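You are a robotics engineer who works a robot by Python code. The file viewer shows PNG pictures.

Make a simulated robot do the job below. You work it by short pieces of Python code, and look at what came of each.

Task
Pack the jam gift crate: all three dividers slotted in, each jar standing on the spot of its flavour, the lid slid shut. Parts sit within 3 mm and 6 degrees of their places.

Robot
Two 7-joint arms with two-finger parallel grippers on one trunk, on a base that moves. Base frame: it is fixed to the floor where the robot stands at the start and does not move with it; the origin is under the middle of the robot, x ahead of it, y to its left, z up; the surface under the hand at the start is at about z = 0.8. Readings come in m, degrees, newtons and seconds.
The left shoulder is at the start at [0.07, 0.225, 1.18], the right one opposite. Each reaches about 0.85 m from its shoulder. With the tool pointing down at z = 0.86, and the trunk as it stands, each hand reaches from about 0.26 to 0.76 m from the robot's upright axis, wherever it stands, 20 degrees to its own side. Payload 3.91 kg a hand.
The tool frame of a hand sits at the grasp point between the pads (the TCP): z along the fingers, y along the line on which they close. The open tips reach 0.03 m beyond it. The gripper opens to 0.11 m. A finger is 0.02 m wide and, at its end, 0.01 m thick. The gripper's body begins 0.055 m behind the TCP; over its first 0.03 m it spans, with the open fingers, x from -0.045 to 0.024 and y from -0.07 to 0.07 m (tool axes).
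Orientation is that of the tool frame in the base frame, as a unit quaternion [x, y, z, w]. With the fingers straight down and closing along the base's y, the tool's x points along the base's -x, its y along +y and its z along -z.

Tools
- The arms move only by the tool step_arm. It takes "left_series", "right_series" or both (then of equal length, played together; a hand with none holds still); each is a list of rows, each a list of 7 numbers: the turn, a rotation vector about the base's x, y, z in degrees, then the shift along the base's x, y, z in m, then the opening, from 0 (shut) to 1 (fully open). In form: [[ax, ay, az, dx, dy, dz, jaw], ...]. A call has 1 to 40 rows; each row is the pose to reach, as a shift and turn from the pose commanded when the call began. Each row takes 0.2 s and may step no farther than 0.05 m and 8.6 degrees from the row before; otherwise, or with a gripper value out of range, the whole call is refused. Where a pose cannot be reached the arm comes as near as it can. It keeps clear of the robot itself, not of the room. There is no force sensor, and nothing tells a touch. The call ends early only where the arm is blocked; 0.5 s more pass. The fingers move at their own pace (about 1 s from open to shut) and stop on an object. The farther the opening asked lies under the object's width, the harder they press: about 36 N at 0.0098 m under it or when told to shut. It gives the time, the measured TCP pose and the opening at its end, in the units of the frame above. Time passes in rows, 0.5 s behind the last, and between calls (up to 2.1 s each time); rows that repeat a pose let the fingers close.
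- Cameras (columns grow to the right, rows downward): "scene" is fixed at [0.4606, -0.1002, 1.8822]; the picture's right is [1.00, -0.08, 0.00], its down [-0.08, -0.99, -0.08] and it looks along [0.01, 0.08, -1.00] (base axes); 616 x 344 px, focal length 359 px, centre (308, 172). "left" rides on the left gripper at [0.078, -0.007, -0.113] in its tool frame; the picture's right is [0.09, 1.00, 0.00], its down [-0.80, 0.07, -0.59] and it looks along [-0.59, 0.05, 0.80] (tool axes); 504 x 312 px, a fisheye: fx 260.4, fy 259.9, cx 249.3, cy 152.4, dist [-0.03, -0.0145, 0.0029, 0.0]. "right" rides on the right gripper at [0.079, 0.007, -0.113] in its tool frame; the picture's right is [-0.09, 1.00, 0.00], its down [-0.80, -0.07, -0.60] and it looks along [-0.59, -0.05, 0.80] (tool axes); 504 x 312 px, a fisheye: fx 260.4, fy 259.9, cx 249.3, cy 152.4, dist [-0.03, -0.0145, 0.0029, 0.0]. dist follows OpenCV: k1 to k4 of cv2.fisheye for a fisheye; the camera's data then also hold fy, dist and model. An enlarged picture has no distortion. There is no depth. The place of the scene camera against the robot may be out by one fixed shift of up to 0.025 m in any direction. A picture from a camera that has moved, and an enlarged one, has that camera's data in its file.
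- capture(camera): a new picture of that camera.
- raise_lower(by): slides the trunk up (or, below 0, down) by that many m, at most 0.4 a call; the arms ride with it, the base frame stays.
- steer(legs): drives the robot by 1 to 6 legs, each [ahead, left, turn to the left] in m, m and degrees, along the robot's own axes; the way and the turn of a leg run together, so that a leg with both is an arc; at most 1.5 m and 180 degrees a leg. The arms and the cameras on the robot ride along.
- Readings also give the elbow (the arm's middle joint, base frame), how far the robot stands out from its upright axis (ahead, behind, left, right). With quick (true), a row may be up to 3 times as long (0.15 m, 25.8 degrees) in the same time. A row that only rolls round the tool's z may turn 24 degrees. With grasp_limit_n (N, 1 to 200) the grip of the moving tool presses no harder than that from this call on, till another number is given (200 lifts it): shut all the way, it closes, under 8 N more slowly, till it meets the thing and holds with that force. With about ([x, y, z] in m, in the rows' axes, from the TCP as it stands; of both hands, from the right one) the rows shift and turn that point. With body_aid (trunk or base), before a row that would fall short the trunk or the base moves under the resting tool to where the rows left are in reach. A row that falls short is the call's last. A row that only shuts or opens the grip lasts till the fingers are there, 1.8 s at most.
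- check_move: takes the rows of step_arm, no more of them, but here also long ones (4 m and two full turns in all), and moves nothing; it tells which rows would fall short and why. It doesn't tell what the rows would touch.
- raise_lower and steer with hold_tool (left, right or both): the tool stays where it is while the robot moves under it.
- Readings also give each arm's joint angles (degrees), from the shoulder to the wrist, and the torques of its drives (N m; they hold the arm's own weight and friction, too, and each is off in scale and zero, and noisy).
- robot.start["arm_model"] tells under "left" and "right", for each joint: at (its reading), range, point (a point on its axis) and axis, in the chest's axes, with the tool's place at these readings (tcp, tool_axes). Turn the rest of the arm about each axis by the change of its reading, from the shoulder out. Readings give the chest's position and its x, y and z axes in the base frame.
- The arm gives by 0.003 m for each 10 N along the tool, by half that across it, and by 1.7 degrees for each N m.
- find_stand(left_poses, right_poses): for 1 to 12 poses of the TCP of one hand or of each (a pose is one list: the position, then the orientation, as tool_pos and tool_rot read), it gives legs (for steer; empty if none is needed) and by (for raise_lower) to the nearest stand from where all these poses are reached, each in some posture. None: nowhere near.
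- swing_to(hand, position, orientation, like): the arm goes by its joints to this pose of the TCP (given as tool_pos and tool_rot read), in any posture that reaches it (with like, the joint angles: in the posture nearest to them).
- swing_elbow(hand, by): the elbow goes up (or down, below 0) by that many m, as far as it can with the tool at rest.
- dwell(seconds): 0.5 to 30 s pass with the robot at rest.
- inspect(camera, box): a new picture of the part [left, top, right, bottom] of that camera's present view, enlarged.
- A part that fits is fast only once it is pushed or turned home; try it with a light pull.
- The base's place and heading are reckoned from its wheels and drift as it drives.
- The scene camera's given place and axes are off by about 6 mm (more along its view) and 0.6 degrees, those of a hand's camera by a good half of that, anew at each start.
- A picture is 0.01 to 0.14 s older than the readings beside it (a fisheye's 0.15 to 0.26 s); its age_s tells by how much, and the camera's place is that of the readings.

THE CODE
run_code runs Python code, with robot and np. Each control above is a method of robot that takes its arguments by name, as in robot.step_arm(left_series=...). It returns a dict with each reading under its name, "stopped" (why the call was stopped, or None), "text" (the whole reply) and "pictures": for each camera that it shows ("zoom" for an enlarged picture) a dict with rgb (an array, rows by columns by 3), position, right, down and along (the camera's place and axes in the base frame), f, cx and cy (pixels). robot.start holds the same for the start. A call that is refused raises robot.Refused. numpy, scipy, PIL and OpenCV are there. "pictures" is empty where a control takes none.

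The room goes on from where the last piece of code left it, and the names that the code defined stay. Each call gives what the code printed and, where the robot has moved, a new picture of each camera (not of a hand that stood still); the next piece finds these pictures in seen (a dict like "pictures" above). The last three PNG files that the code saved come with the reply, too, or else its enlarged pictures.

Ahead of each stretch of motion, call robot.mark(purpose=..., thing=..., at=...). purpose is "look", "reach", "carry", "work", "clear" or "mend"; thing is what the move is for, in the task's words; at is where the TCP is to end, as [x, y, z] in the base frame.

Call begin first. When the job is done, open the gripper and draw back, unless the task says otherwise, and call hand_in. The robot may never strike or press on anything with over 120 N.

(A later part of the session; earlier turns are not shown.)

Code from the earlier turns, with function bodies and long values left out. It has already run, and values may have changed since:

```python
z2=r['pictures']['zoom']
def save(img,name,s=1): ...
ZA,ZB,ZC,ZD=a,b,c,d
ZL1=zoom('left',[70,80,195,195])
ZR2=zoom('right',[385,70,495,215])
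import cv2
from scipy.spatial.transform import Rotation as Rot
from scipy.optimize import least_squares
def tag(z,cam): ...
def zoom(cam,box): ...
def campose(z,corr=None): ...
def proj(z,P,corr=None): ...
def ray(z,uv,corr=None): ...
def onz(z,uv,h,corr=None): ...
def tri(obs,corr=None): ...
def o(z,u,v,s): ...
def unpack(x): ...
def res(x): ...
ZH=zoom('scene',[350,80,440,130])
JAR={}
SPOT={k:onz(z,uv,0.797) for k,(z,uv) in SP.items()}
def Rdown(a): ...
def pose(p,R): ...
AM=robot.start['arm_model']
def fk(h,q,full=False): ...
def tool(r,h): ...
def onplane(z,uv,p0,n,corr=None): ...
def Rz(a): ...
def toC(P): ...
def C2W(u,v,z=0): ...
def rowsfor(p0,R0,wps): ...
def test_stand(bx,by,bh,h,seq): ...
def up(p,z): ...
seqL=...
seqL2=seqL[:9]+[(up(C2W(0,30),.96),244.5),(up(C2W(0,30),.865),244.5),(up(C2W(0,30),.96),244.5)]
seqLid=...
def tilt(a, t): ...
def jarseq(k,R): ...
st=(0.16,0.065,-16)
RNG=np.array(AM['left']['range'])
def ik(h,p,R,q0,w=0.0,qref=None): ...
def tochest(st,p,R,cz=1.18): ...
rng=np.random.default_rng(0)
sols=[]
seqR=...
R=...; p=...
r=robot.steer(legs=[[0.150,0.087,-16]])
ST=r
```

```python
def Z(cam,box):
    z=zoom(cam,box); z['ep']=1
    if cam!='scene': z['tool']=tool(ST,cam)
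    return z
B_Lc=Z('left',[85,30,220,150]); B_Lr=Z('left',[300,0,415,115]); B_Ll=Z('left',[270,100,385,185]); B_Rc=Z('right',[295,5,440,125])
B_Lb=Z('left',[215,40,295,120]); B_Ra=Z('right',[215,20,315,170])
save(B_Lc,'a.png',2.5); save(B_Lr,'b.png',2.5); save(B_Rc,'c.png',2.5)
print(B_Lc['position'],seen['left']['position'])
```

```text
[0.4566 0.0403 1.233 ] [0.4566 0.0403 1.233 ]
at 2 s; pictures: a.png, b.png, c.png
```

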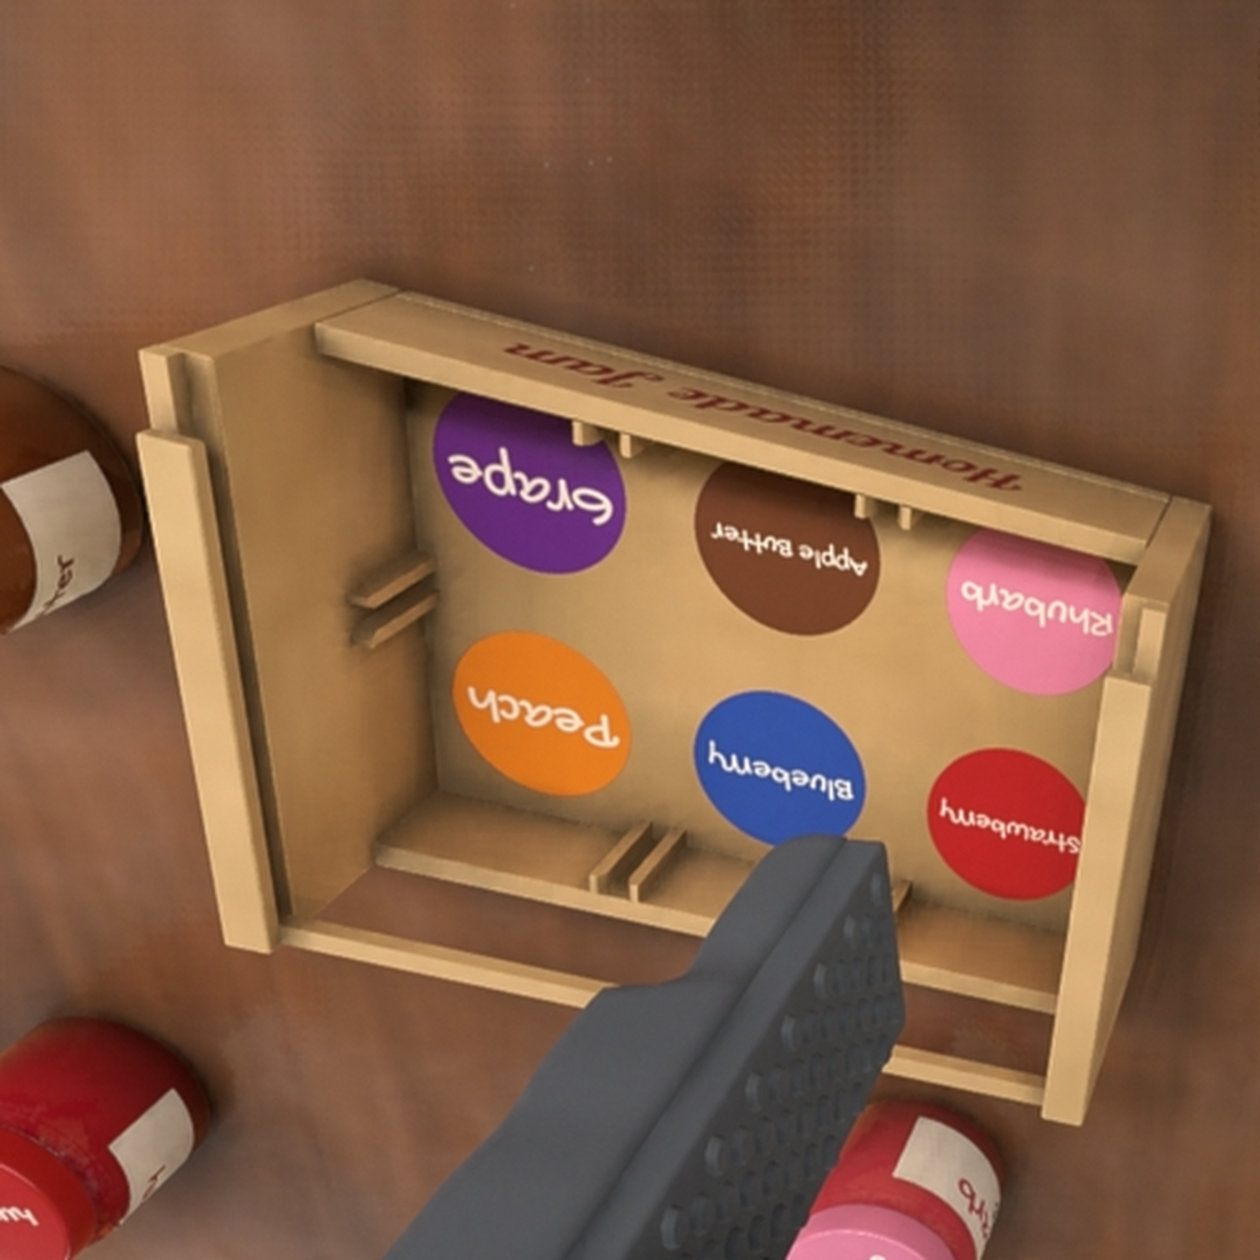

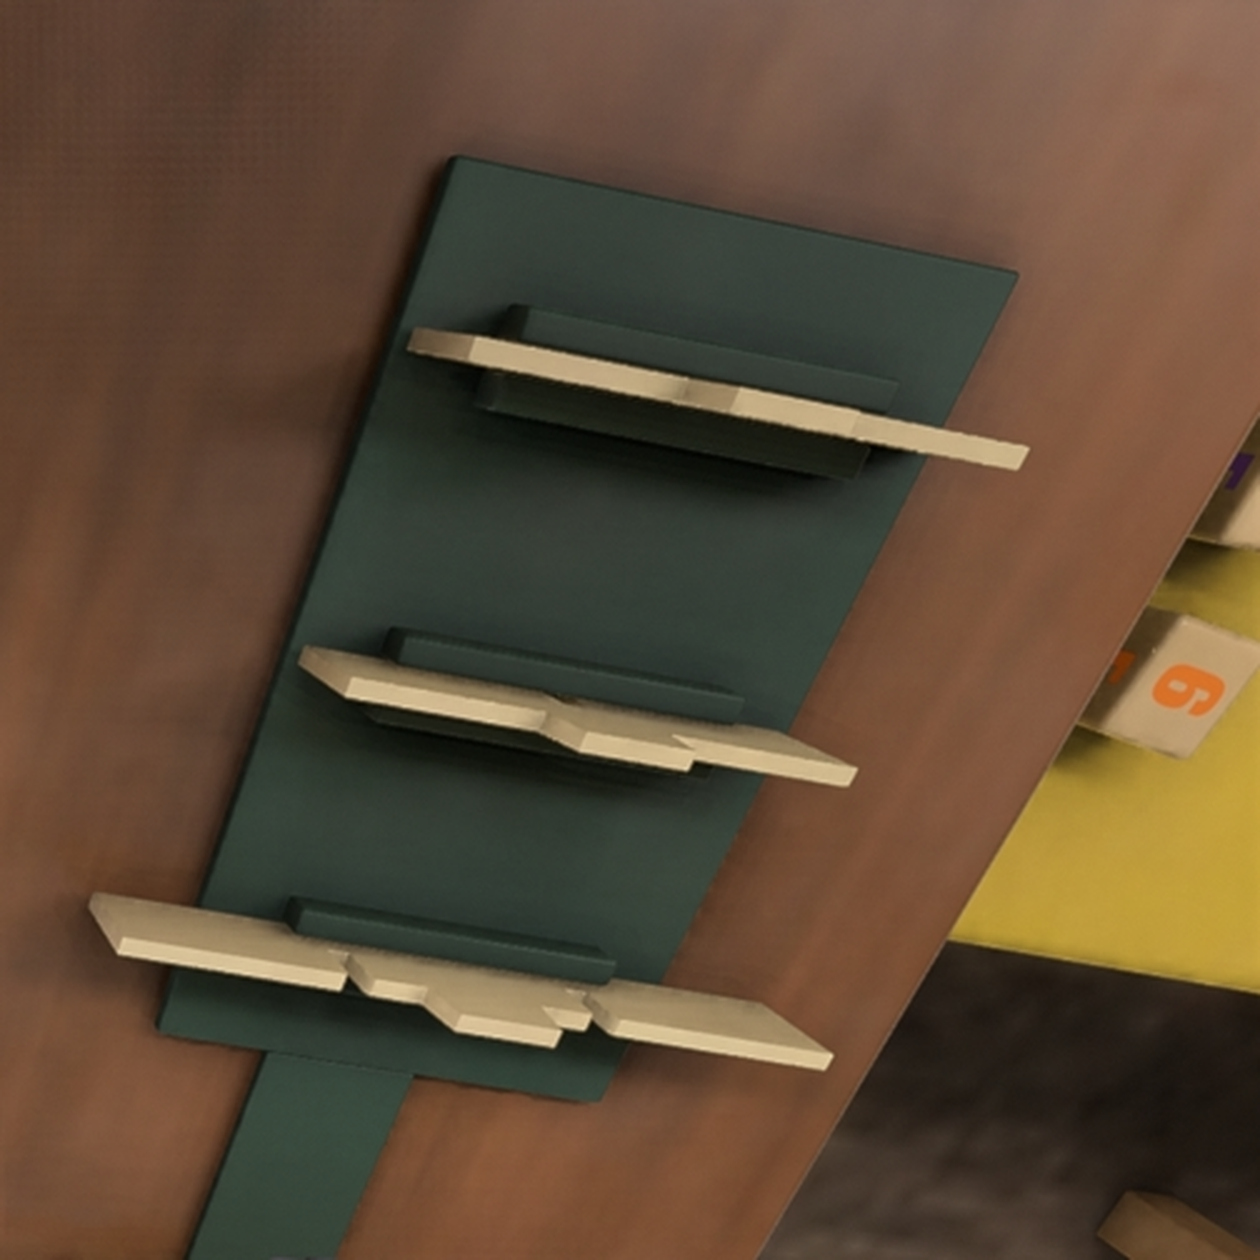

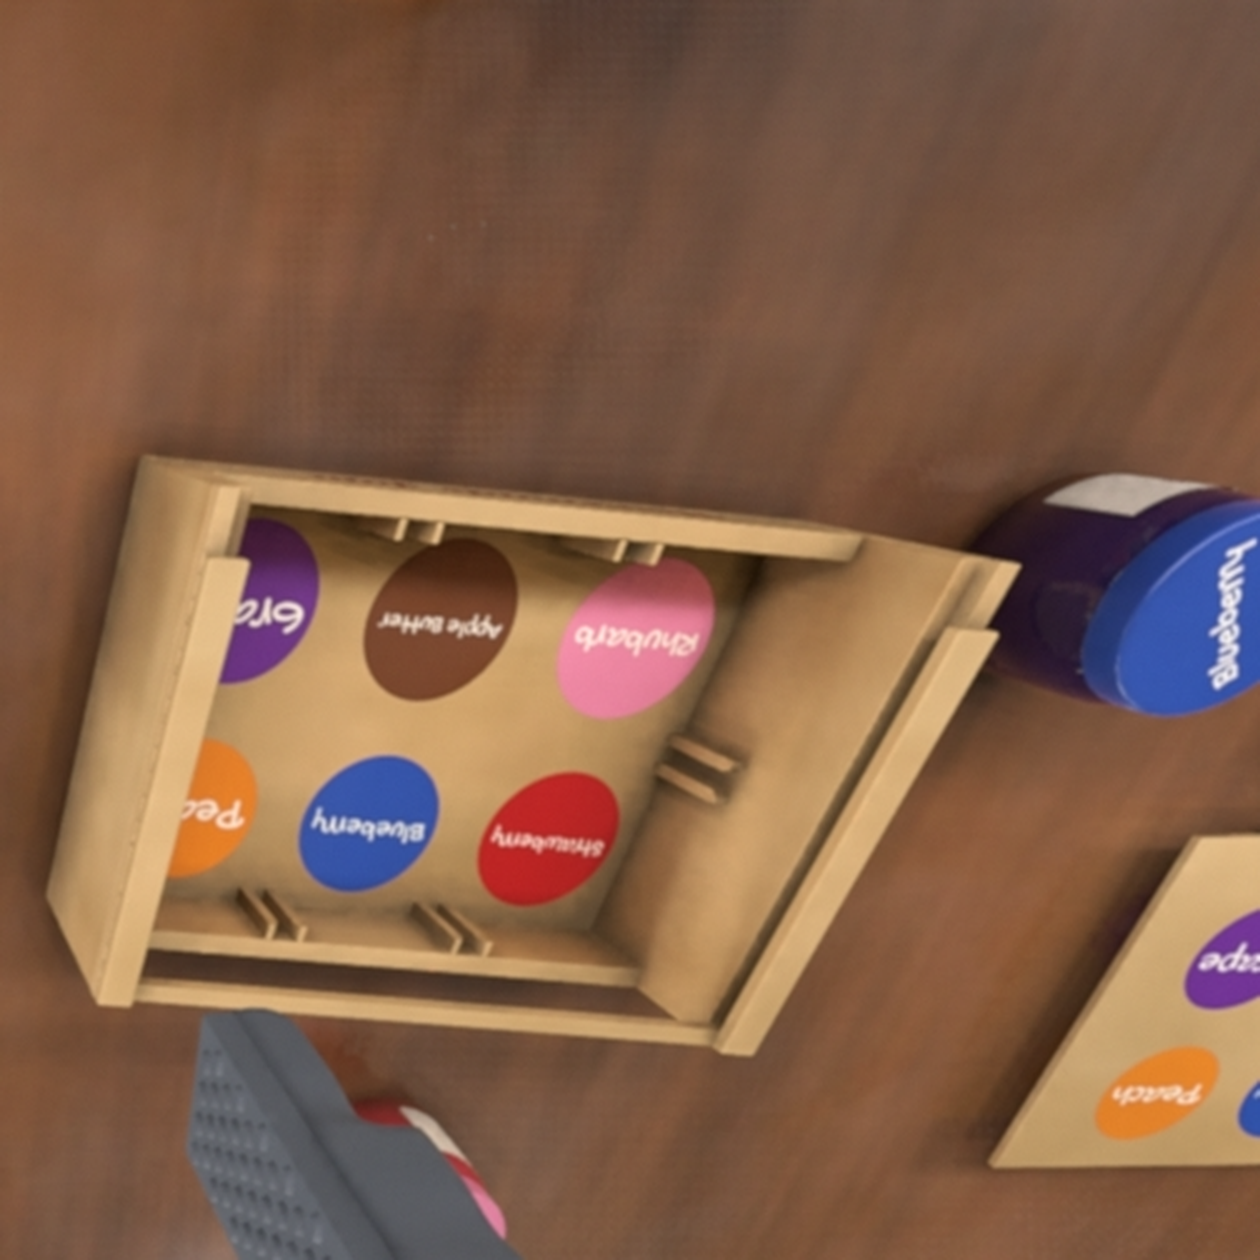

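```python
from scipy.ndimage import map_coordinates, gaussian_filter
class BA:
    def __init__(s): s.v={}; s.m={}; s.sg={}; s.obs={}
    def add(s,n,val,sig):
        if n not in s.v: s.v[n]=np.atleast_1d(np.array(val,float)).copy(); s.m[n]=s.v[n].copy(); s.sg[n]=np.ones_like(s.v[n])*sig
class Track(dict):
    def __init__(s,d): super().__init__(d); s.used=set()
    def __getitem__(s,k): s.used.add(k); return dict.__getitem__(s,k)
B=BA()
B.add('c_scene',[0]*6,np.r_[[16]*3,[.5]*3]); B.add('c_left',[0]*6,np.r_[[2.5]*3,[.3]*3]); B.add('c_right',[0]*6,np.r_[[2.5]*3,[.3]*3])
B.add('ep0',[0,0,0],[5,5,.5])
def rv(d): return cv2.Rodrigues(np.radians(np.asarray(d,float)))[0]
def Rz(a):
    a=np.radians(a); c,s=np.cos(a),np.sin(a); return np.array([[c,-s,0],[s,c,0],[0,0,1.]])
def viewkey(z): return 'n_%s_%.4f_%.4f_%.4f'%(z['cam'],*z['position'])
def campose(z,P=None,intool=False):
    P=B.v if P is None else P
    if '_R' not in z:
        M=np.stack([z['right'],z['down'],z['along']],1); U,_,Vt=np.linalg.svd(M); z['_R']=U@Vt
    R0=z['_R']; c=P['c_'+z['cam']]
    R=R0@rv(c[3:]); p=np.array(z['position'])+R0@c[:3]/1000
    if z['cam']!='scene':
        k=viewkey(z)
        if k in P:
            n=P[k]; Rn=rv(n[3:]); piv=np.array(z['position'])+R0@[0,0,0.137]; R=Rn@R; p=piv+Rn@(p-piv)+n[:3]/1000
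        if z.get('ep',0)==0:
            e=P['ep0']; Q=Rz(e[2]); piv=np.array([.55,-.05,0]); R=Q@R; p=piv+Q@(p-piv)+[e[0]/1000,e[1]/1000,0]
    return R,p
def addobs(name,z,fn,uv,nrm=None,sig=0.6):
    if z['cam']!='scene': B.add(viewkey(z),[0]*6,np.r_[[.4]*3,[.08]*3])
    B.obs[name]=(z,fn,np.atleast_2d(np.array(uv,float)),nrm,sig)
def obsres(ob,P):
    z,fn,uv,nrm,sig=ob; d=proj(z,np.atleast_2d(fn(P)),P)-uv
    return (d.ravel() if nrm is None else (d*nrm).sum(1))/sig
def solve(it=6,verbose=False):
    keys=list(B.v); idx={}; n=0
    for k in keys: idx[k]=np.arange(n,n+len(B.v[k])); n+=len(B.v[k])
    for _ in range(it):
        H=np.zeros((n,n)); g=np.zeros(n)
        for k in keys: H[idx[k],idx[k]]+=1/B.sg[k]**2; g[idx[k]]+=(B.v[k]-B.m[k])/B.sg[k]**2
        for nm,ob in B.obs.items():
            T=Track(B.v); r0=obsres(ob,T); J=[];I=[]
            for k in T.used:
                for j in range(len(B.v[k])):
                    B.v[k][j]+=1e-3; J.append((obsres(ob,B.v)-r0)/1e-3); B.v[k][j]-=1e-3; I.append(idx[k][j])
            J=np.array(J).T; w=1/(1+(r0/2.5)**2)
            H[np.ix_(I,I)]+=J.T@(J*w[:,None]); g[I]+=J.T@(w*r0)
        dx=-np.linalg.solve(H,g)
        for k in keys: B.v[k]+=dx[idx[k]]
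        if np.abs(dx).max()<0.01: break
    B.cov=np.linalg.inv(H); B.idx=idx; B.sd={k:np.sqrt(np.diag(B.cov)[idx[k]]) for k in keys}
def show(*ks):
    for k in (ks or B.v): print(k,np.round(B.v[k],2),'+-',np.round(B.sd[k],2))
def report(pre=''):
    for nm,ob in B.obs.items():
        if nm.startswith(pre):
            r=obsres(ob,B.v)*ob[4]; print(nm,len(r),'rms %.2f max %.2f'%(np.sqrt(np.mean(r**2)),np.abs(r).max()))
def frame(P,name,pts):  # pose (x,y,z mm, yaw) ; local pts mm -> world m
    q=P[name]; return (np.asarray(pts,float)@Rz(q[3]).T+q[:3])/1000
B.add('crate',[579.3,-156.9,797,-25.49],[20,20,20,5])
for k,v in dict(a=64.3,ai=58.5,b=98.5,bi=88.7,zc=81,zw=77.5,zl=72,zb=-5,hw=35,uc=-50,pitch=60.5,rs=22,bg=93.5,zr=78,ar=63.8).items(): B.add(k,v,5)
def g(P,k): return P[k][0]
def cpt(P,n):
    s={'R':-1,'L':1}[n[0]]; n=n[1:]; G=lambda k:P[k][0]
    return {'bot_no':lambda:[-G('a'),s*G('b'),G('zb')],'bot_fo':lambda:[G('a'),s*G('b'),G('zb')],'top_no':lambda:[-G('a'),s*G('b'),G('zw')],'top_ni':lambda:[-G('a'),s*G('bg'),G('zw')],
     'led_ni':lambda:[-G('a'),s*G('bi'),G('zl')],
     'cap_no':lambda:[G('uc'),s*G('b'),G('zc')],'cap_ni':lambda:[G('uc'),s*G('bi'),G('zc')],'cap_fo':lambda:[G('a'),s*G('b'),G('zc')],'cap_fi':lambda:[G('a'),s*G('bi'),G('zc')],
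     'wall_no':lambda:[-G('a'),s*G('bi'),G('hw')],'wall_ni':lambda:[-G('ai'),s*G('bi'),G('hw')],'wall_fi':lambda:[G('ai'),s*G('bi'),G('hw')],'wall_fo':lambda:[G('a'),s*G('bi'),G('hw')],
     'floor_f':lambda:[G('ai'),s*G('bi'),0]}[n]()
def crateobs(name,z,s,d,sig=0.7,cr='crate'):
    ks=list(d); addobs(name,z,lambda P:frame(P,cr,[cpt(P,k) for k in ks]),np.array([d[k] for k in ks])/s,None,sig)
crateobs('cZD',ZD,2.5,dict(Rbot_no=(270,322),Lbot_no=(903,570),Rtop_no=(322,432),Ltop_no=(1063,719),Rcap_no=(303,505),Rcap_ni=(338,517),Rcap_fo=(91,908),Rcap_fi=(126,918),Lcap_ni=(990,762),Lcap_no=(1031,777),Rbot_fo=(68,737)))
crateobs('cZL1',ZL1,2.5,dict(Rbot_no=(468,236),Lbot_no=(1226,596),Rtop_no=(261,378),Rcap_no=(239,443),Rcap_ni=(287,460),Rcap_fo=(180,818),Rcap_fi=(226,835),Lcap_ni=(1099,808),Lcap_no=(1134,822),Rwall_no=(424,319),Rled_ni=(329,387)))
crateobs('cZA',ZA,2,dict(Ltop_no=(492,66),Lcap_ni=(543,132),Lcap_no=(557,88),Lcap_fo=(1079,287),Lcap_fi=(1063,332)))
crateobs('cZB',ZB,2,dict(Rtop_no=(220,413),Rcap_no=(286,442),Rcap_ni=(301,397),Rcap_fo=(814,646),Rcap_fi=(829,602)))
crateobs('cBL',B_Lc,2.5,dict(Rbot_no=(362,279),Lbot_no=(1213,507),Rtop_no=(139,350),Rtop_ni=(167,355),Rled_ni=(214,357),Rcap_no=(136,434),Rcap_ni=(193,444),Rcap_fo=(225,945),Rcap_fi=(272,953),Lcap_ni=(1105,676),Lcap_no=(1149,686),Lcap_fi=(1041,1118),Lcap_fo=(1081,1125),Rwall_no=(315,324),Rwall_ni=(320,352),Rwall_fi=(376,846),Rwall_fo=(377,865),Rfloor_f=(440,790),Ltop_no=(1163,612),Ltop_ni=(1142,607)))
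crateobs('cBR',B_Rc,2.5,dict(Rbot_no=(144,455),Rbot_fo=(47,896),Rtop_no=(220,486),Rcap_no=(208,559),Rcap_ni=(249,562),Rcap_fo=(98,1004),Rcap_fi=(132,1006),Ltop_no=(1021,565),Ltop_ni=(998,563),Lcap_no=(998,632),Lcap_ni=(956,630),Lcap_fo=(753,1055),Lcap_fi=(719,1053),Lwall_no=(862,538),Lwall_ni=(850,561),Lled_ni=(963,557)))
solve(); show(); report()
```

```text
c_scene [-1.87  7.62 -6.26 -0.23  0.03 -0.25] +- [6.76 6.75 5.85 0.37 0.38 0.2 ]
c_left [-0.13  0.35 -0.61  0.51 -0.51 -0.09] +- [2.29 1.9  1.83 0.11 0.15 0.17]
c_right [ 0.61 -0.5   0.72  0.09 -0.07 -0.21] +- [2.24 1.9  1.84 0.13 0.16 0.17]
ep0 [-2.81 -0.89 -0.14] +- [1.3  0.86 0.11]
crate [ 573.22 -159.06  797.46  -25.48] +- [2.25 1.9  4.31 0.19]
a [64.31] +- [0.55]
ai [58.69] +- [0.55]
b [98.3] +- [0.84]
bi [88.6] +- [0.75]
zc [81.65] +- [1.05]
zw [76.97] +- [1.07]
zl [70.84] +- [1.06]
zb [-4.62] +- [0.86]
hw [34.15] +- [0.85]
uc [-50.13] +- [0.45]
pitch [60.5] +- [5.]
rs [22.] +- [5.]
bg [93.47] +- [0.82]
zr [78.] +- [5.]
ar [63.8] +- [5.]
n_right_0.3361_-0.2935_1.2339 [ 0.05  0.22  0.31  0.11 -0.01 -0.01] +- [0.38 0.38 0.37 0.07 0.07 0.07]
n_left_0.2906_0.0568_1.2335 [-0.07 -0.23  0.19 -0.07 -0.   -0.02] +- [0.38 0.38 0.37 0.07 0.07 0.07]
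n_left_0.4566_0.0403_1.2330 [ 0.13  0.2  -0.17  0.04  0.03  0.  ] +- [0.38 0.38 0.37 0.07 0.07 0.07]
n_right_0.4042_-0.3078_1.2350 [-0.11 -0.19 -0.33 -0.11  0.05  0.02] +- [0.38 0.38 0.37 0.07 0.07 0.07]
cZD 22 rms 1.13 max 3.28
cZL1 22 rms 0.58 max 1.54
cZA 10 rms 0.41 max 0.93
cZB 10 rms 0.39 max 0.81
cBL 40 rms 0.44 max 0.90
cBR 32 rms 0.44 max 0.95
at 2 s; pictures: none, as the robot has not moved
```

```python
SIJ={'rhubarb':(-.5,1),'strawberry':(.5,1),'apple':(-.5,0),'blueberry':(.5,0),'grape':(-.5,-1),'peach':(.5,-1)}
def findedges(z,fn,tfn,rng_=4,minstr=12,maxdev=None):
    """fn(P)->N x 3 points, tfn(P)-> same points moved along the tangent"""
    uv=proj(z,fn(B.v)); t=proj(z,tfn(B.v))-uv; t/=np.linalg.norm(t,axis=1,keepdims=True); n=np.stack([t[:,1],-t[:,0]],1)
    if '_g' not in z: z['_g']=np.stack([gaussian_filter(z['rgb'][...,c].astype(float),0.7) for c in range(3)],-1)
    im=z['_g']; H,Wd=im.shape[:2]; ss=np.arange(-rng_-1,rng_+1.01,0.25)
    prof=0
    for dt in (-1,0,1):
        X=uv[:,None,:]+n[:,None,:]*ss[None,:,None]+dt*t[:,None,:]-0.5
        prof=prof+np.stack([map_coordinates(im[...,c],[X[...,1],X[...,0]],order=1,mode='nearest') for c in range(3)],-1)/3
    gr=np.linalg.norm(prof[:,8:]-prof[:,:-8],axis=2); s2=ss[4:-4]
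    i=gr.argmax(1); ok=(i>0)&(i<len(s2)-1)&(gr.max(1)>minstr)&(uv[:,0]>rng_+2)&(uv[:,0]<Wd-rng_-2)&(uv[:,1]>rng_+2)&(uv[:,1]<H-rng_-2)
    off=np.zeros(len(uv))
    for k in range(len(uv)):
        lo,hi=max(0,i[k]-4),min(len(s2),i[k]+5); w=np.clip(gr[k,lo:hi]-0.7*gr[k,i[k]],0,None)+1e-9; off[k]=(w*s2[lo:hi]).sum()/w.sum()
    if maxdev: ok&=np.abs(off)<maxdev
    return uv+n*off[:,None],n,ok,prof
def circ(c,r,th): return np.asarray(c)+np.stack([r*np.cos(th),r*np.sin(th),0*th],1)
def spotobs(name,z,ks,rng_=4,cr='crate',sig=0.7,n=24):
    th=np.linspace(0,2*np.pi,n,endpoint=False)
    for k in ks:
        mk=lambda th,k=k:(lambda P:frame(P,cr,circ([SIJ[k][0]*g(P,'pitch'),SIJ[k][1]*g(P,'pitch'),0],g(P,'rs'),th)))
        uv,nn,ok,prof=findedges(z,mk(th),mk(th+.01),rng_)
        if ok.sum()>4: addobs(name+k,z,mk(th[ok]),uv[ok],nn[ok],sig)
for rep in (4,2):
    spotobs('sA',ZA,['rhubarb','strawberry','apple'],rep); spotobs('sB',ZB,['blueberry','grape','peach'],rep)
    spotobs('sBL',B_Lc,SIJ,rep); spotobs('sBR',B_Rc,SIJ,rep); spotobs('sZL1',ZL1,['peach','grape'],rep); spotobs('sZD',ZD,['blueberry','rhubarb'],rep)
    solve()
# dividers: frame origin at bottom centre, local x = normal, y along
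B.add('long',[635,201,800,-20],[20,20,20,5]); B.add('s2',[579,220,800,-20],[20,20,20,5]); B.add('s1',[522,241,800,-20],[20,20,20,5])
for k,v in dict(Ll=87,Ls=57,dt=2,dh=35,th=50,tw=12).items(): B.add(k,v,5)
B.add('zrack',800,20)
def dpt(P,which,n): # n like 'topRn' : top/bot/tab, R/L, n/f
    Lh=g(P,'Ll' if which.startswith('long') else 'Ls'); s={'R':-1,'L':1}[n[3]]; x={'n':-1,'f':1,'c':0}[n[4]]*g(P,'dt')
    return {'top':[x,s*Lh,g(P,'dh')],'bot':[x,s*Lh,0],'tab':[x,s*g(P,'tw'),g(P,'th')],'tbb':[x,s*g(P,'tw'),g(P,'dh')]}[n[:3]]
def divobs(name,z,s,which,d,sig=0.7):
    ks=list(d); addobs(name,z,lambda P:frame(P,which,[dpt(P,which,k) for k in ks]),np.array([d[k] for k in ks])/s,None,sig)
divobs('dl1',B_Lr,2.5,'long',dict(topRn=(123,938),topRf=(117,954),botRn=(95,892),botRf=(88,907),topLn=(833,1056),topLf=(826,1071),tabRn=(461,1017),tabRf=(455,1032),tabLn=(561,1032),tabLf=(554,1048)))
divobs('d21',B_Lr,2.5,'s2',dict(topRn=(352,677),topRf=(345,697),botRn=(305,646),botRf=(298,664),topLn=(858,768),topLf=(849,787),tabRn=(585,733),tabRf=(578,752),tabLn=(696,752),tabLf=(689,771)))
divobs('d11',B_Lr,2.5,'s1',dict(topRn=(477,336),topRf=(468,360),botRn=(415,327),botRf=(407,348),topLn=(1030,447),topLf=(1019,471),tabRn=(740,388),tabRf=(732,412),tabLn=(860,411),tabLf=(851,436)))
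divobs('dl0',ZC,2.5,'long',dict(topRn=(129,796),topRf=(124,809),botRn=(122,702),topLn=(806,1045),topLf=(799,1057),tabRn=(444,957),tabRf=(438,970),tabLn=(541,991),tabLf=(535,1004)))
divobs('d20',ZC,2.5,'s2',dict(topRn=(399,636),topRf=(392,650),botRn=(377,544),tabRn=(603,758),tabRf=(596,772),tabLn=(705,797),tabLf=(698,811)))
divobs('d10',ZC,2.5,'s1',dict(topRn=(566,398),topRf=(558,414),botRn=(532,314)))
divobs('dlr',ZR2,2.5,'long',dict(topRc=(432,597),topLc=(785,692),tabRc=(622,662),tabLc=(674,675),botRc=(367,555)))
divobs('d2r',ZR2,2.5,'s2',dict(topRc=(633,474),topLc=(878,547),botRc=(553,438)))
divobs('d1r',ZR2,2.5,'s1',dict(topRc=(796,315),topLc=(1055,398),botRc=(700,284)))
divobs('dls',z2,1,'long',dict(topLc=(400,60)));divobs('d2s',z2,1,'s2',dict(topLc=(306,79)));divobs('d1s',z2,1,'s1',dict(topLc=(222,56)))
divobs('dlh',ZH,2,'long',dict(topRc=(14,532),tabRc=(118,186),tabLc=(146,82)))
solve(); show(); report('d'); report('s')
save(B_Ll,'a.png',2.5); save(B_Lb,'b.png',2); save(B_Ra,'c.png',2)
```

```text
c_scene [ 4.89  9.55 -7.94 -0.12 -0.29 -0.16] +- [2.26 2.28 5.24 0.07 0.08 0.19]
c_left [ 0.05 -0.27 -0.89  0.25 -0.52 -0.08] +- [2.15 1.82 1.78 0.08 0.13 0.16]
c_right [ 0.57 -0.12  0.87 -0.   -0.04 -0.18] +- [2.18 1.84 1.79 0.09 0.13 0.16]
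ep0 [-2.95 -1.4  -0.13] +- [1.16 0.81 0.08]
crate [ 574.15 -159.36  799.31  -25.54] +- [2.08 1.85 3.69 0.19]
a [64.3] +- [0.49]
ai [58.65] +- [0.49]
b [98.28] +- [0.74]
bi [88.54] +- [0.67]
zc [80.45] +- [0.63]
zw [75.5] +- [0.64]
zl [69.44] +- [0.64]
zb [-5.73] +- [0.36]
hw [32.9] +- [0.39]
uc [-50.15] +- [0.4]
pitch [60.39] +- [0.45]
rs [22.03] +- [0.17]
bg [93.44] +- [0.73]
zr [78.] +- [5.]
ar [63.8] +- [5.]
n_right_0.3361_-0.2935_1.2339 [ 0.04  0.14  0.49  0.1  -0.02  0.02] +- [0.37 0.37 0.36 0.07 0.07 0.07]
n_left_0.2906_0.0568_1.2335 [-0.06 -0.15  0.29 -0.02 -0.02 -0.04] +- [0.37 0.37 0.32 0.06 0.07 0.07]
n_left_0.4566_0.0403_1.2330 [ 0.08  0.14 -0.27 -0.    0.03  0.02] +- [0.37 0.37 0.32 0.06 0.07 0.07]
n_right_0.4042_-0.3078_1.2350 [-0.06 -0.12 -0.51 -0.1   0.05 -0.01] +- [0.37 0.37 0.36 0.07 0.07 0.07]
long [637.15 199.64 799.51 -19.97] +- [2.59 3.11 3.73 0.21]
s2 [580.48 220.1  799.82 -19.86] +- [2.39 3.2  3.73 0.22]
s1 [523.85 240.66 800.05 -19.98] +- [2.26 3.31 3.73 0.22]
Ll [87.09] +- [0.68]
Ls [56.94] +- [0.45]
dt [1.84] +- [0.05]
dh [34.02] +- [0.39]
th [49.9] +- [0.49]
tw [12.01] +- [0.12]
zrack [800.] +- [20.]
dl1 20 rms 0.33 max 0.77
d21 20 rms 0.28 max 0.61
d11 20 rms 0.38 max 0.87
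dl0 18 rms 0.56 max 1.14
d20 14 rms 0.53 max 1.47
d10 6 rms 0.39 max 0.78
dlr 10 rms 0.35 max 0.73
d2r 6 rms 0.43 max 0.72
d1r 6 rms 0.59 max 0.88
dls 2 rms 0.18 max 0.24
d2s 2 rms 0.62 max 0.75
d1s 2 rms 0.58 max 0.81
dlh 6 rms 1.17 max 2.74
sArhubarb 24 rms 0.20 max 0.41
sAstrawberry 24 rms 0.12 max 0.28
sAapple 24 rms 0.26 max 0.47
sBblueberry 24 rms 0.29 max 0.60
sBgrape 24 rms 0.22 max 0.41
sBpeach 24 rms 0.27 max 0.56
sBLrhubarb 17 rms 0.39 max 1.07
sBLstrawberry 21 rms 0.13 max 0.29
sBLapple 18 rms 0.22 max 0.52
sBLblueberry 22 rms 0.38 max 1.36
sBLgrape 17 rms 0.08 max 0.19
sBLpeach 24 rms 0.09 max 0.22
sBRrhubarb 23 rms 0.11 max 0.21
sBRstrawberry 24 rms 0.26 max 0.38
sBRapple 24 rms 0.25 max 0.85
sBRblueberry 24 rms 0.18 max 0.35
sBRgrape 16 rms 0.53 max 1.41
sBRpeach 13 rms 0.14 max 0.34
sZL1peach 24 rms 0.12 max 0.35
sZL1grape 16 rms 0.63 max 1.65
sZDblueberry 21 rms 0.44 max 1.33
sZDrhubarb 17 rms 0.64 max 1.51
at 2 s; pictures: a.png, b.png, c.png
```

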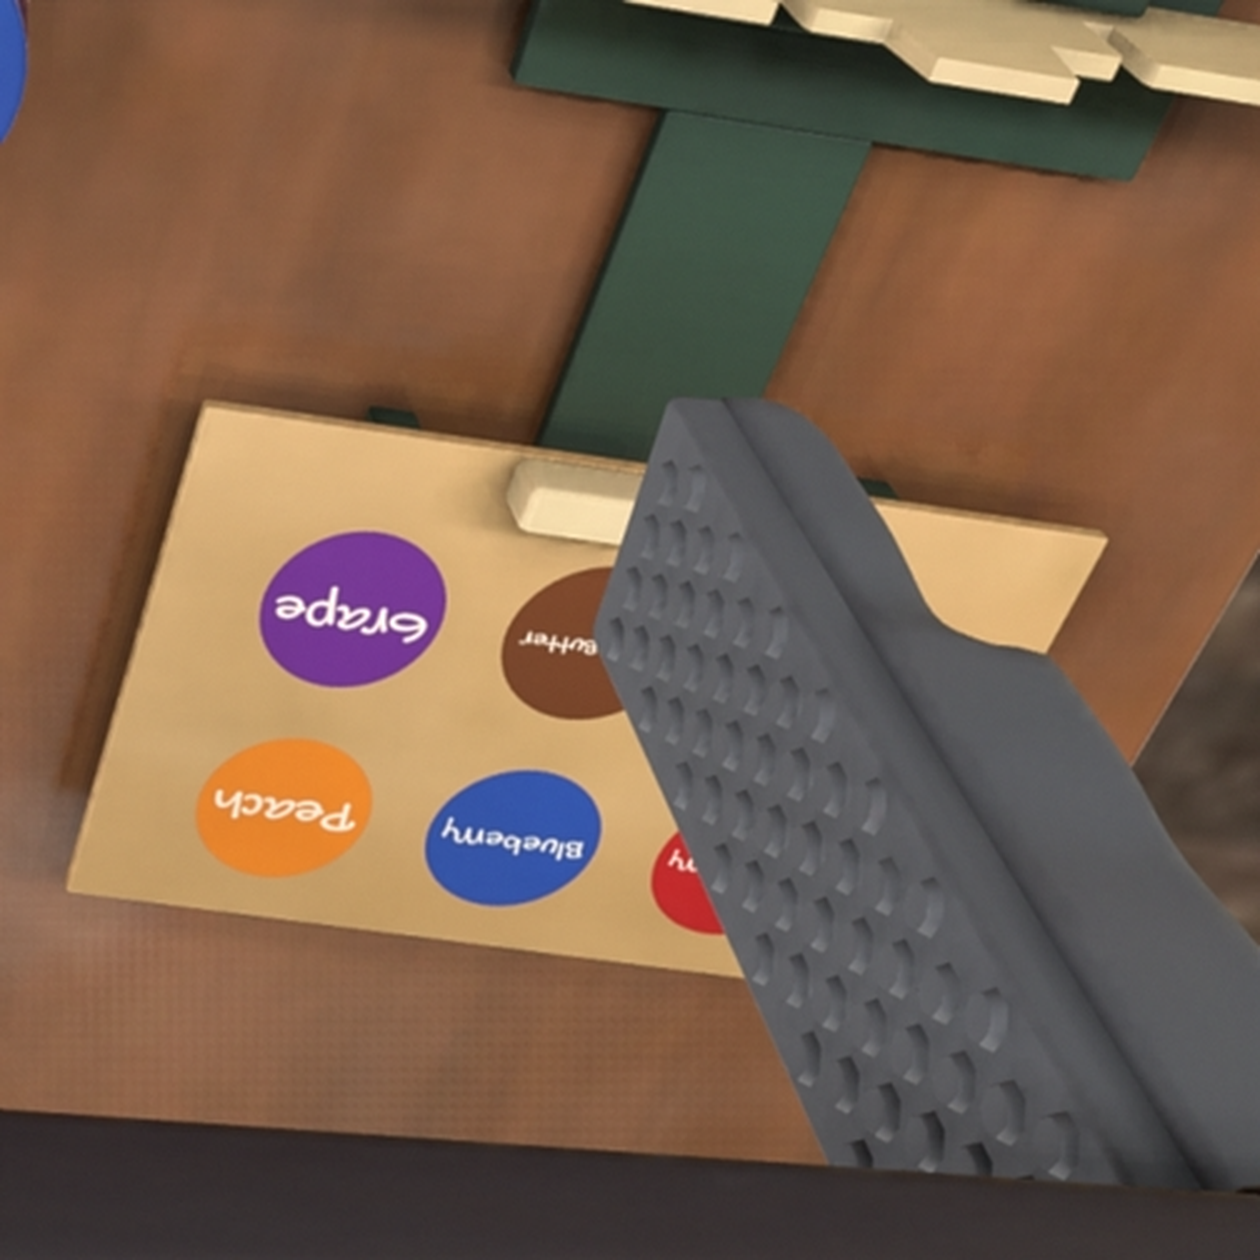

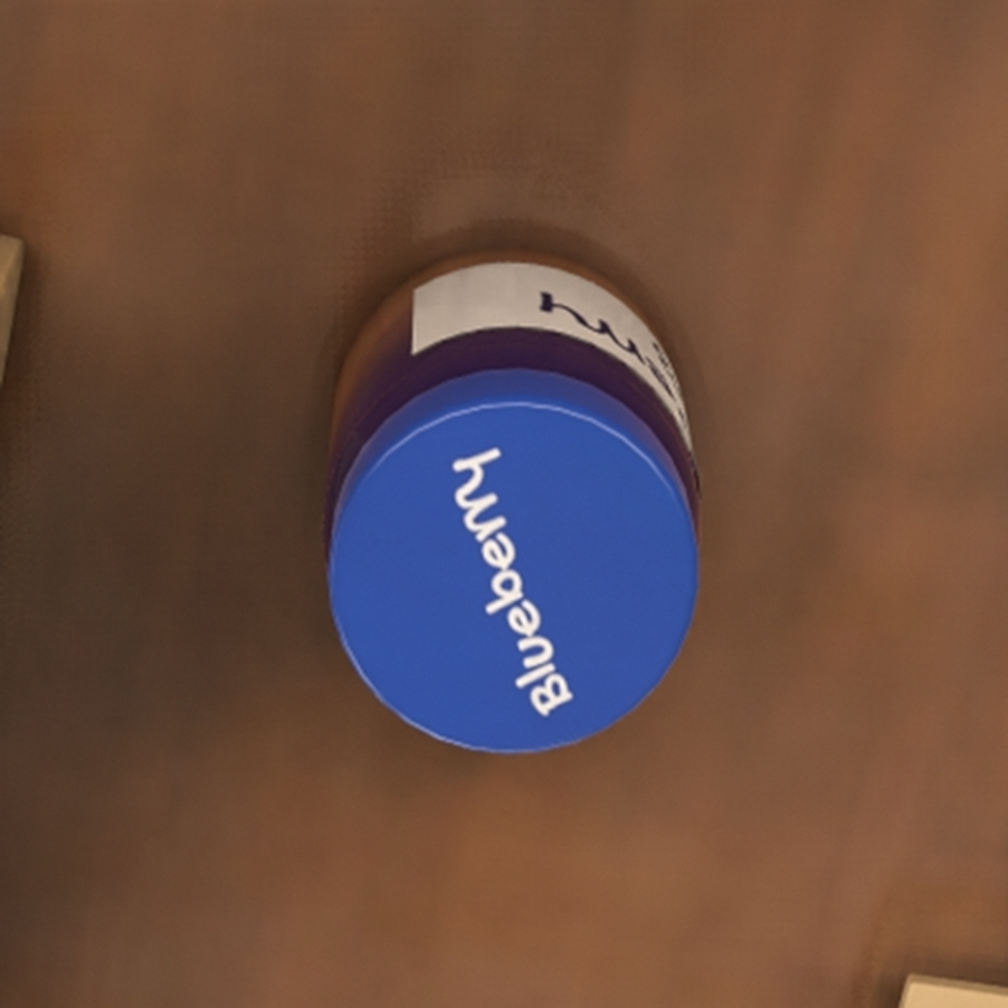

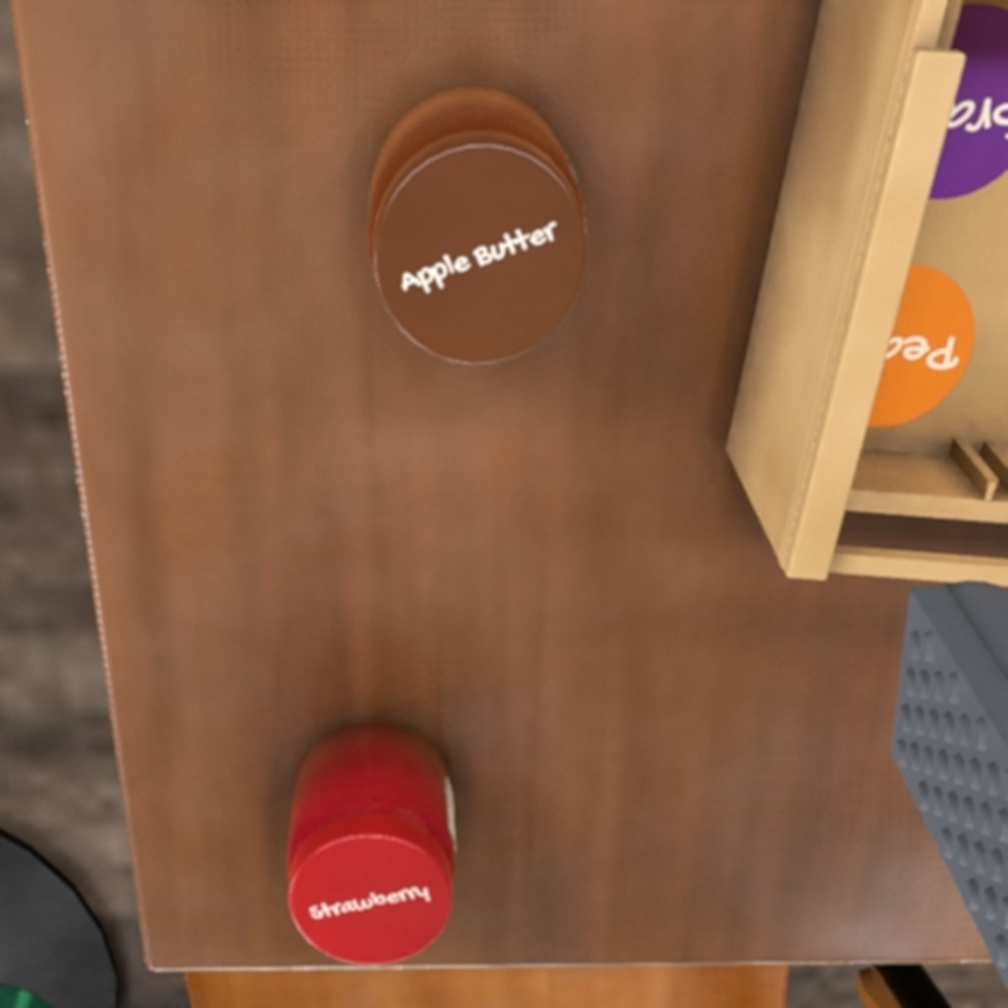

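```python
from scipy.spatial.transform import Slerp
CMD={h:list(tool(ST,h))+[1.0] for h in ('left','right')}
CMD['left'][1]=Rdown(74.1); CMD['right'][1]=Rdown(74.1)
MOUNT={'left':[],'right':[]}
def note_mount(r):
    for h in ('left','right'):
        z=r['pictures'].get(h)
        if z is not None and h+'_tool_pos' in r:
            p,R=tool(r,h); M=np.stack([z['right'],z['down'],z['along']],1); MOUNT[h].append((R.T@(z['position']-p),R.T@M))
note_mount(robot.start); note_mount(ST)
def plan(h,wps,blend=2.0):
    """wps: (p,R,jaw,v) v = m per row ; jaw is set at the segment's start"""
    p0,R0,j0=CMD[h]; dt=0.05; X=[np.zeros(6)]; J=[j0]; p,R=p0,R0
    for w in wps:
        p1=np.array(w[0],float); R1=R if w[1] is None else w[1]; j=J[-1] if w[2] is None else w[2]; v=w[3]
        d=Rot.from_matrix(R1@R.T).as_rotvec(); T=max(np.linalg.norm(p1-p)/v,np.degrees(np.linalg.norm(d))/7.8,w[4] if len(w)>4 else dt)
        n=int(np.ceil(T/dt))
        for i in range(1,n+1):
            Ri=Rot.from_rotvec(d*i/n).as_matrix()@R
            X.append(np.r_[Rot.from_matrix(Ri@R0.T).as_rotvec(degrees=True),p+(p1-p)*i/n-p0]); J.append(j)
        p,R=p1,R1
    X=np.array(X); k=max(1,int(blend/dt)); Xp=np.vstack([np.repeat(X[:1],k,0),X,np.repeat(X[-1:],k,0)])
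    Xs=np.stack([np.convolve(Xp[:,c],np.ones(k)/k,'valid') for c in range(6)],1)[1:]
    N=int(np.ceil((len(Xs)-1)*dt)); ii=np.linspace(0,len(Xs)-1,N+1)[1:]
    rows=[[float(np.interp(i,np.arange(len(Xs)),Xs[:,c])) for c in range(6)]+[float(J[int(min(len(J)-1,max(1,i-k/2)))])] for i in ii]
    rows[-1]=[*map(float,X[-1]),float(J[-1])]
    return rows,[p,R,J[-1]]
LOG=[]
def status(r,hs):
    for h in hs:
        p,R=tool(r,h); print(h,'pos',p,'err mm',np.round((p-CMD[h][0])*1000,1),'rot err',np.round(Rot.from_matrix(R@CMD[h][1].T).as_rotvec(degrees=True),2),'w',r[h+'_grip_width'],'q',r[h+'_joint angles'],'tq',r[h+'_joint torques'])
        LOG.append((h,p,R,CMD[h][0].copy(),CMD[h][1].copy(),r[h+'_joint angles'],r[h+'_joint torques']))
    print('t',r['time'],'stopped',r['stopped'],'chest',r['chest position'])
def go(h,wps,blend=2.0,check=True,**kw):
    global ST
    rows,end=plan(h,wps,blend)
    if check:
        c=robot.check_move(**{h+'_series':rows})
        if 'every row is in reach' not in c['text']: print('NOT MOVED:',c['text']); return None
    r=robot.step_arm(**{h+'_series':rows},**kw); ST=r; CMD[h]=end; note_mount(r); print(len(rows),'rows'); status(r,[h])
    if r['stopped'] or 'short' in r['text'] or 'block' in r['text']: print(r['text'])
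    return r
def grip(h,j,**kw):
    global ST
    r=robot.step_arm(**{h+'_series':[[0,0,0,0,0,0,float(j)]]},**kw); ST=r; CMD[h][2]=j; note_mount(r); status(r,[h]); return r
q=B.v['long']
robot.mark(purpose='reach',thing='long divider',at=[q[0]/1000,q[1]/1000,0.855])
r=go('left',[([q[0]/1000,q[1]/1000,0.905],Rdown(180+q[3]),0.36,0.035)])
print(r['pictures'].keys())
```

```text
14 rows
left pos [0.6364 0.2003 0.9047] err mm [-0.8  0.7 -0.3] rot err [-0.1   0.35  0.18] w 0.0399 q [120.4, 55.1, -129.7, 117.0, -69.9, 8.9, -126.5] tq [13.67, -3.76, 6.53, -1.12, 0.02, 0.08, 0.06]
t 6.1 stopped None chest [0.1647, 0.0633, 1.1816]
dict_keys([])
at 6 s; pictures: scene, left
```

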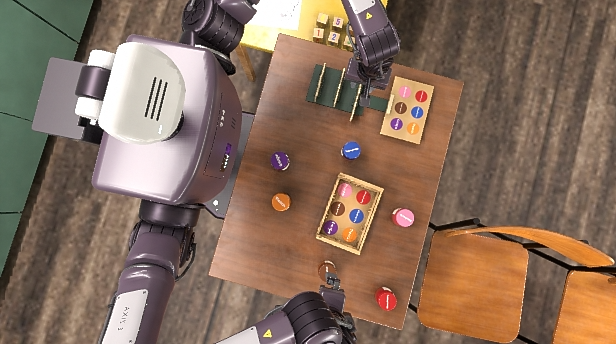

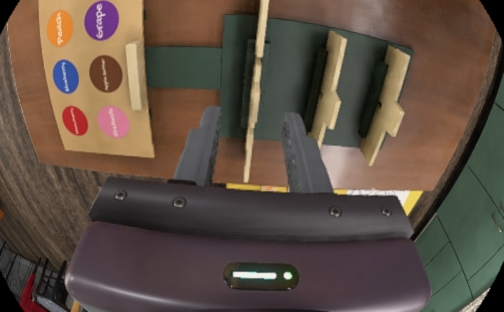

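```python
C1=Z('left',[180,20,320,190]); C2=Z('left',[300,20,420,175]); C3=Z('left',[35,0,175,170])
save(C1,'a.png',2.5); save(C2,'b.png',2.5); save(C3,'c.png',2.5)
def mountnote(z,r):
    h=z['cam']; p,R=tool(r,h); M=np.stack([z['right'],z['down'],z['along']],1); MOUNT[h].append((R.T@(z['position']-p),R.T@M))
mountnote(C1,ST); mountnote(B_Lc,{'left_tool_pos':[0.5345, 0.0252, 1.1212],'left_tool_rot':[0.138, 0.99, 0.001, -0.001]})
for m in MOUNT['left']: print(m[0],Rot.from_matrix(m[1]).as_rotvec(degrees=True))
print(ST['left_tool_rot'])
```

```text
[ 0.0806 -0.0063 -0.1129] [-29.5254 -27.1115  81.7175]
[ 0.0783 -0.0077 -0.1117] [-29.4087 -26.9098  81.8747]
[ 0.0793 -0.0066 -0.1116] [-29.422  -26.9387  81.6954]
[-0.575, 0.818, 0.001, -0.003]
at 6 s; pictures: a.png, b.png, c.png
```

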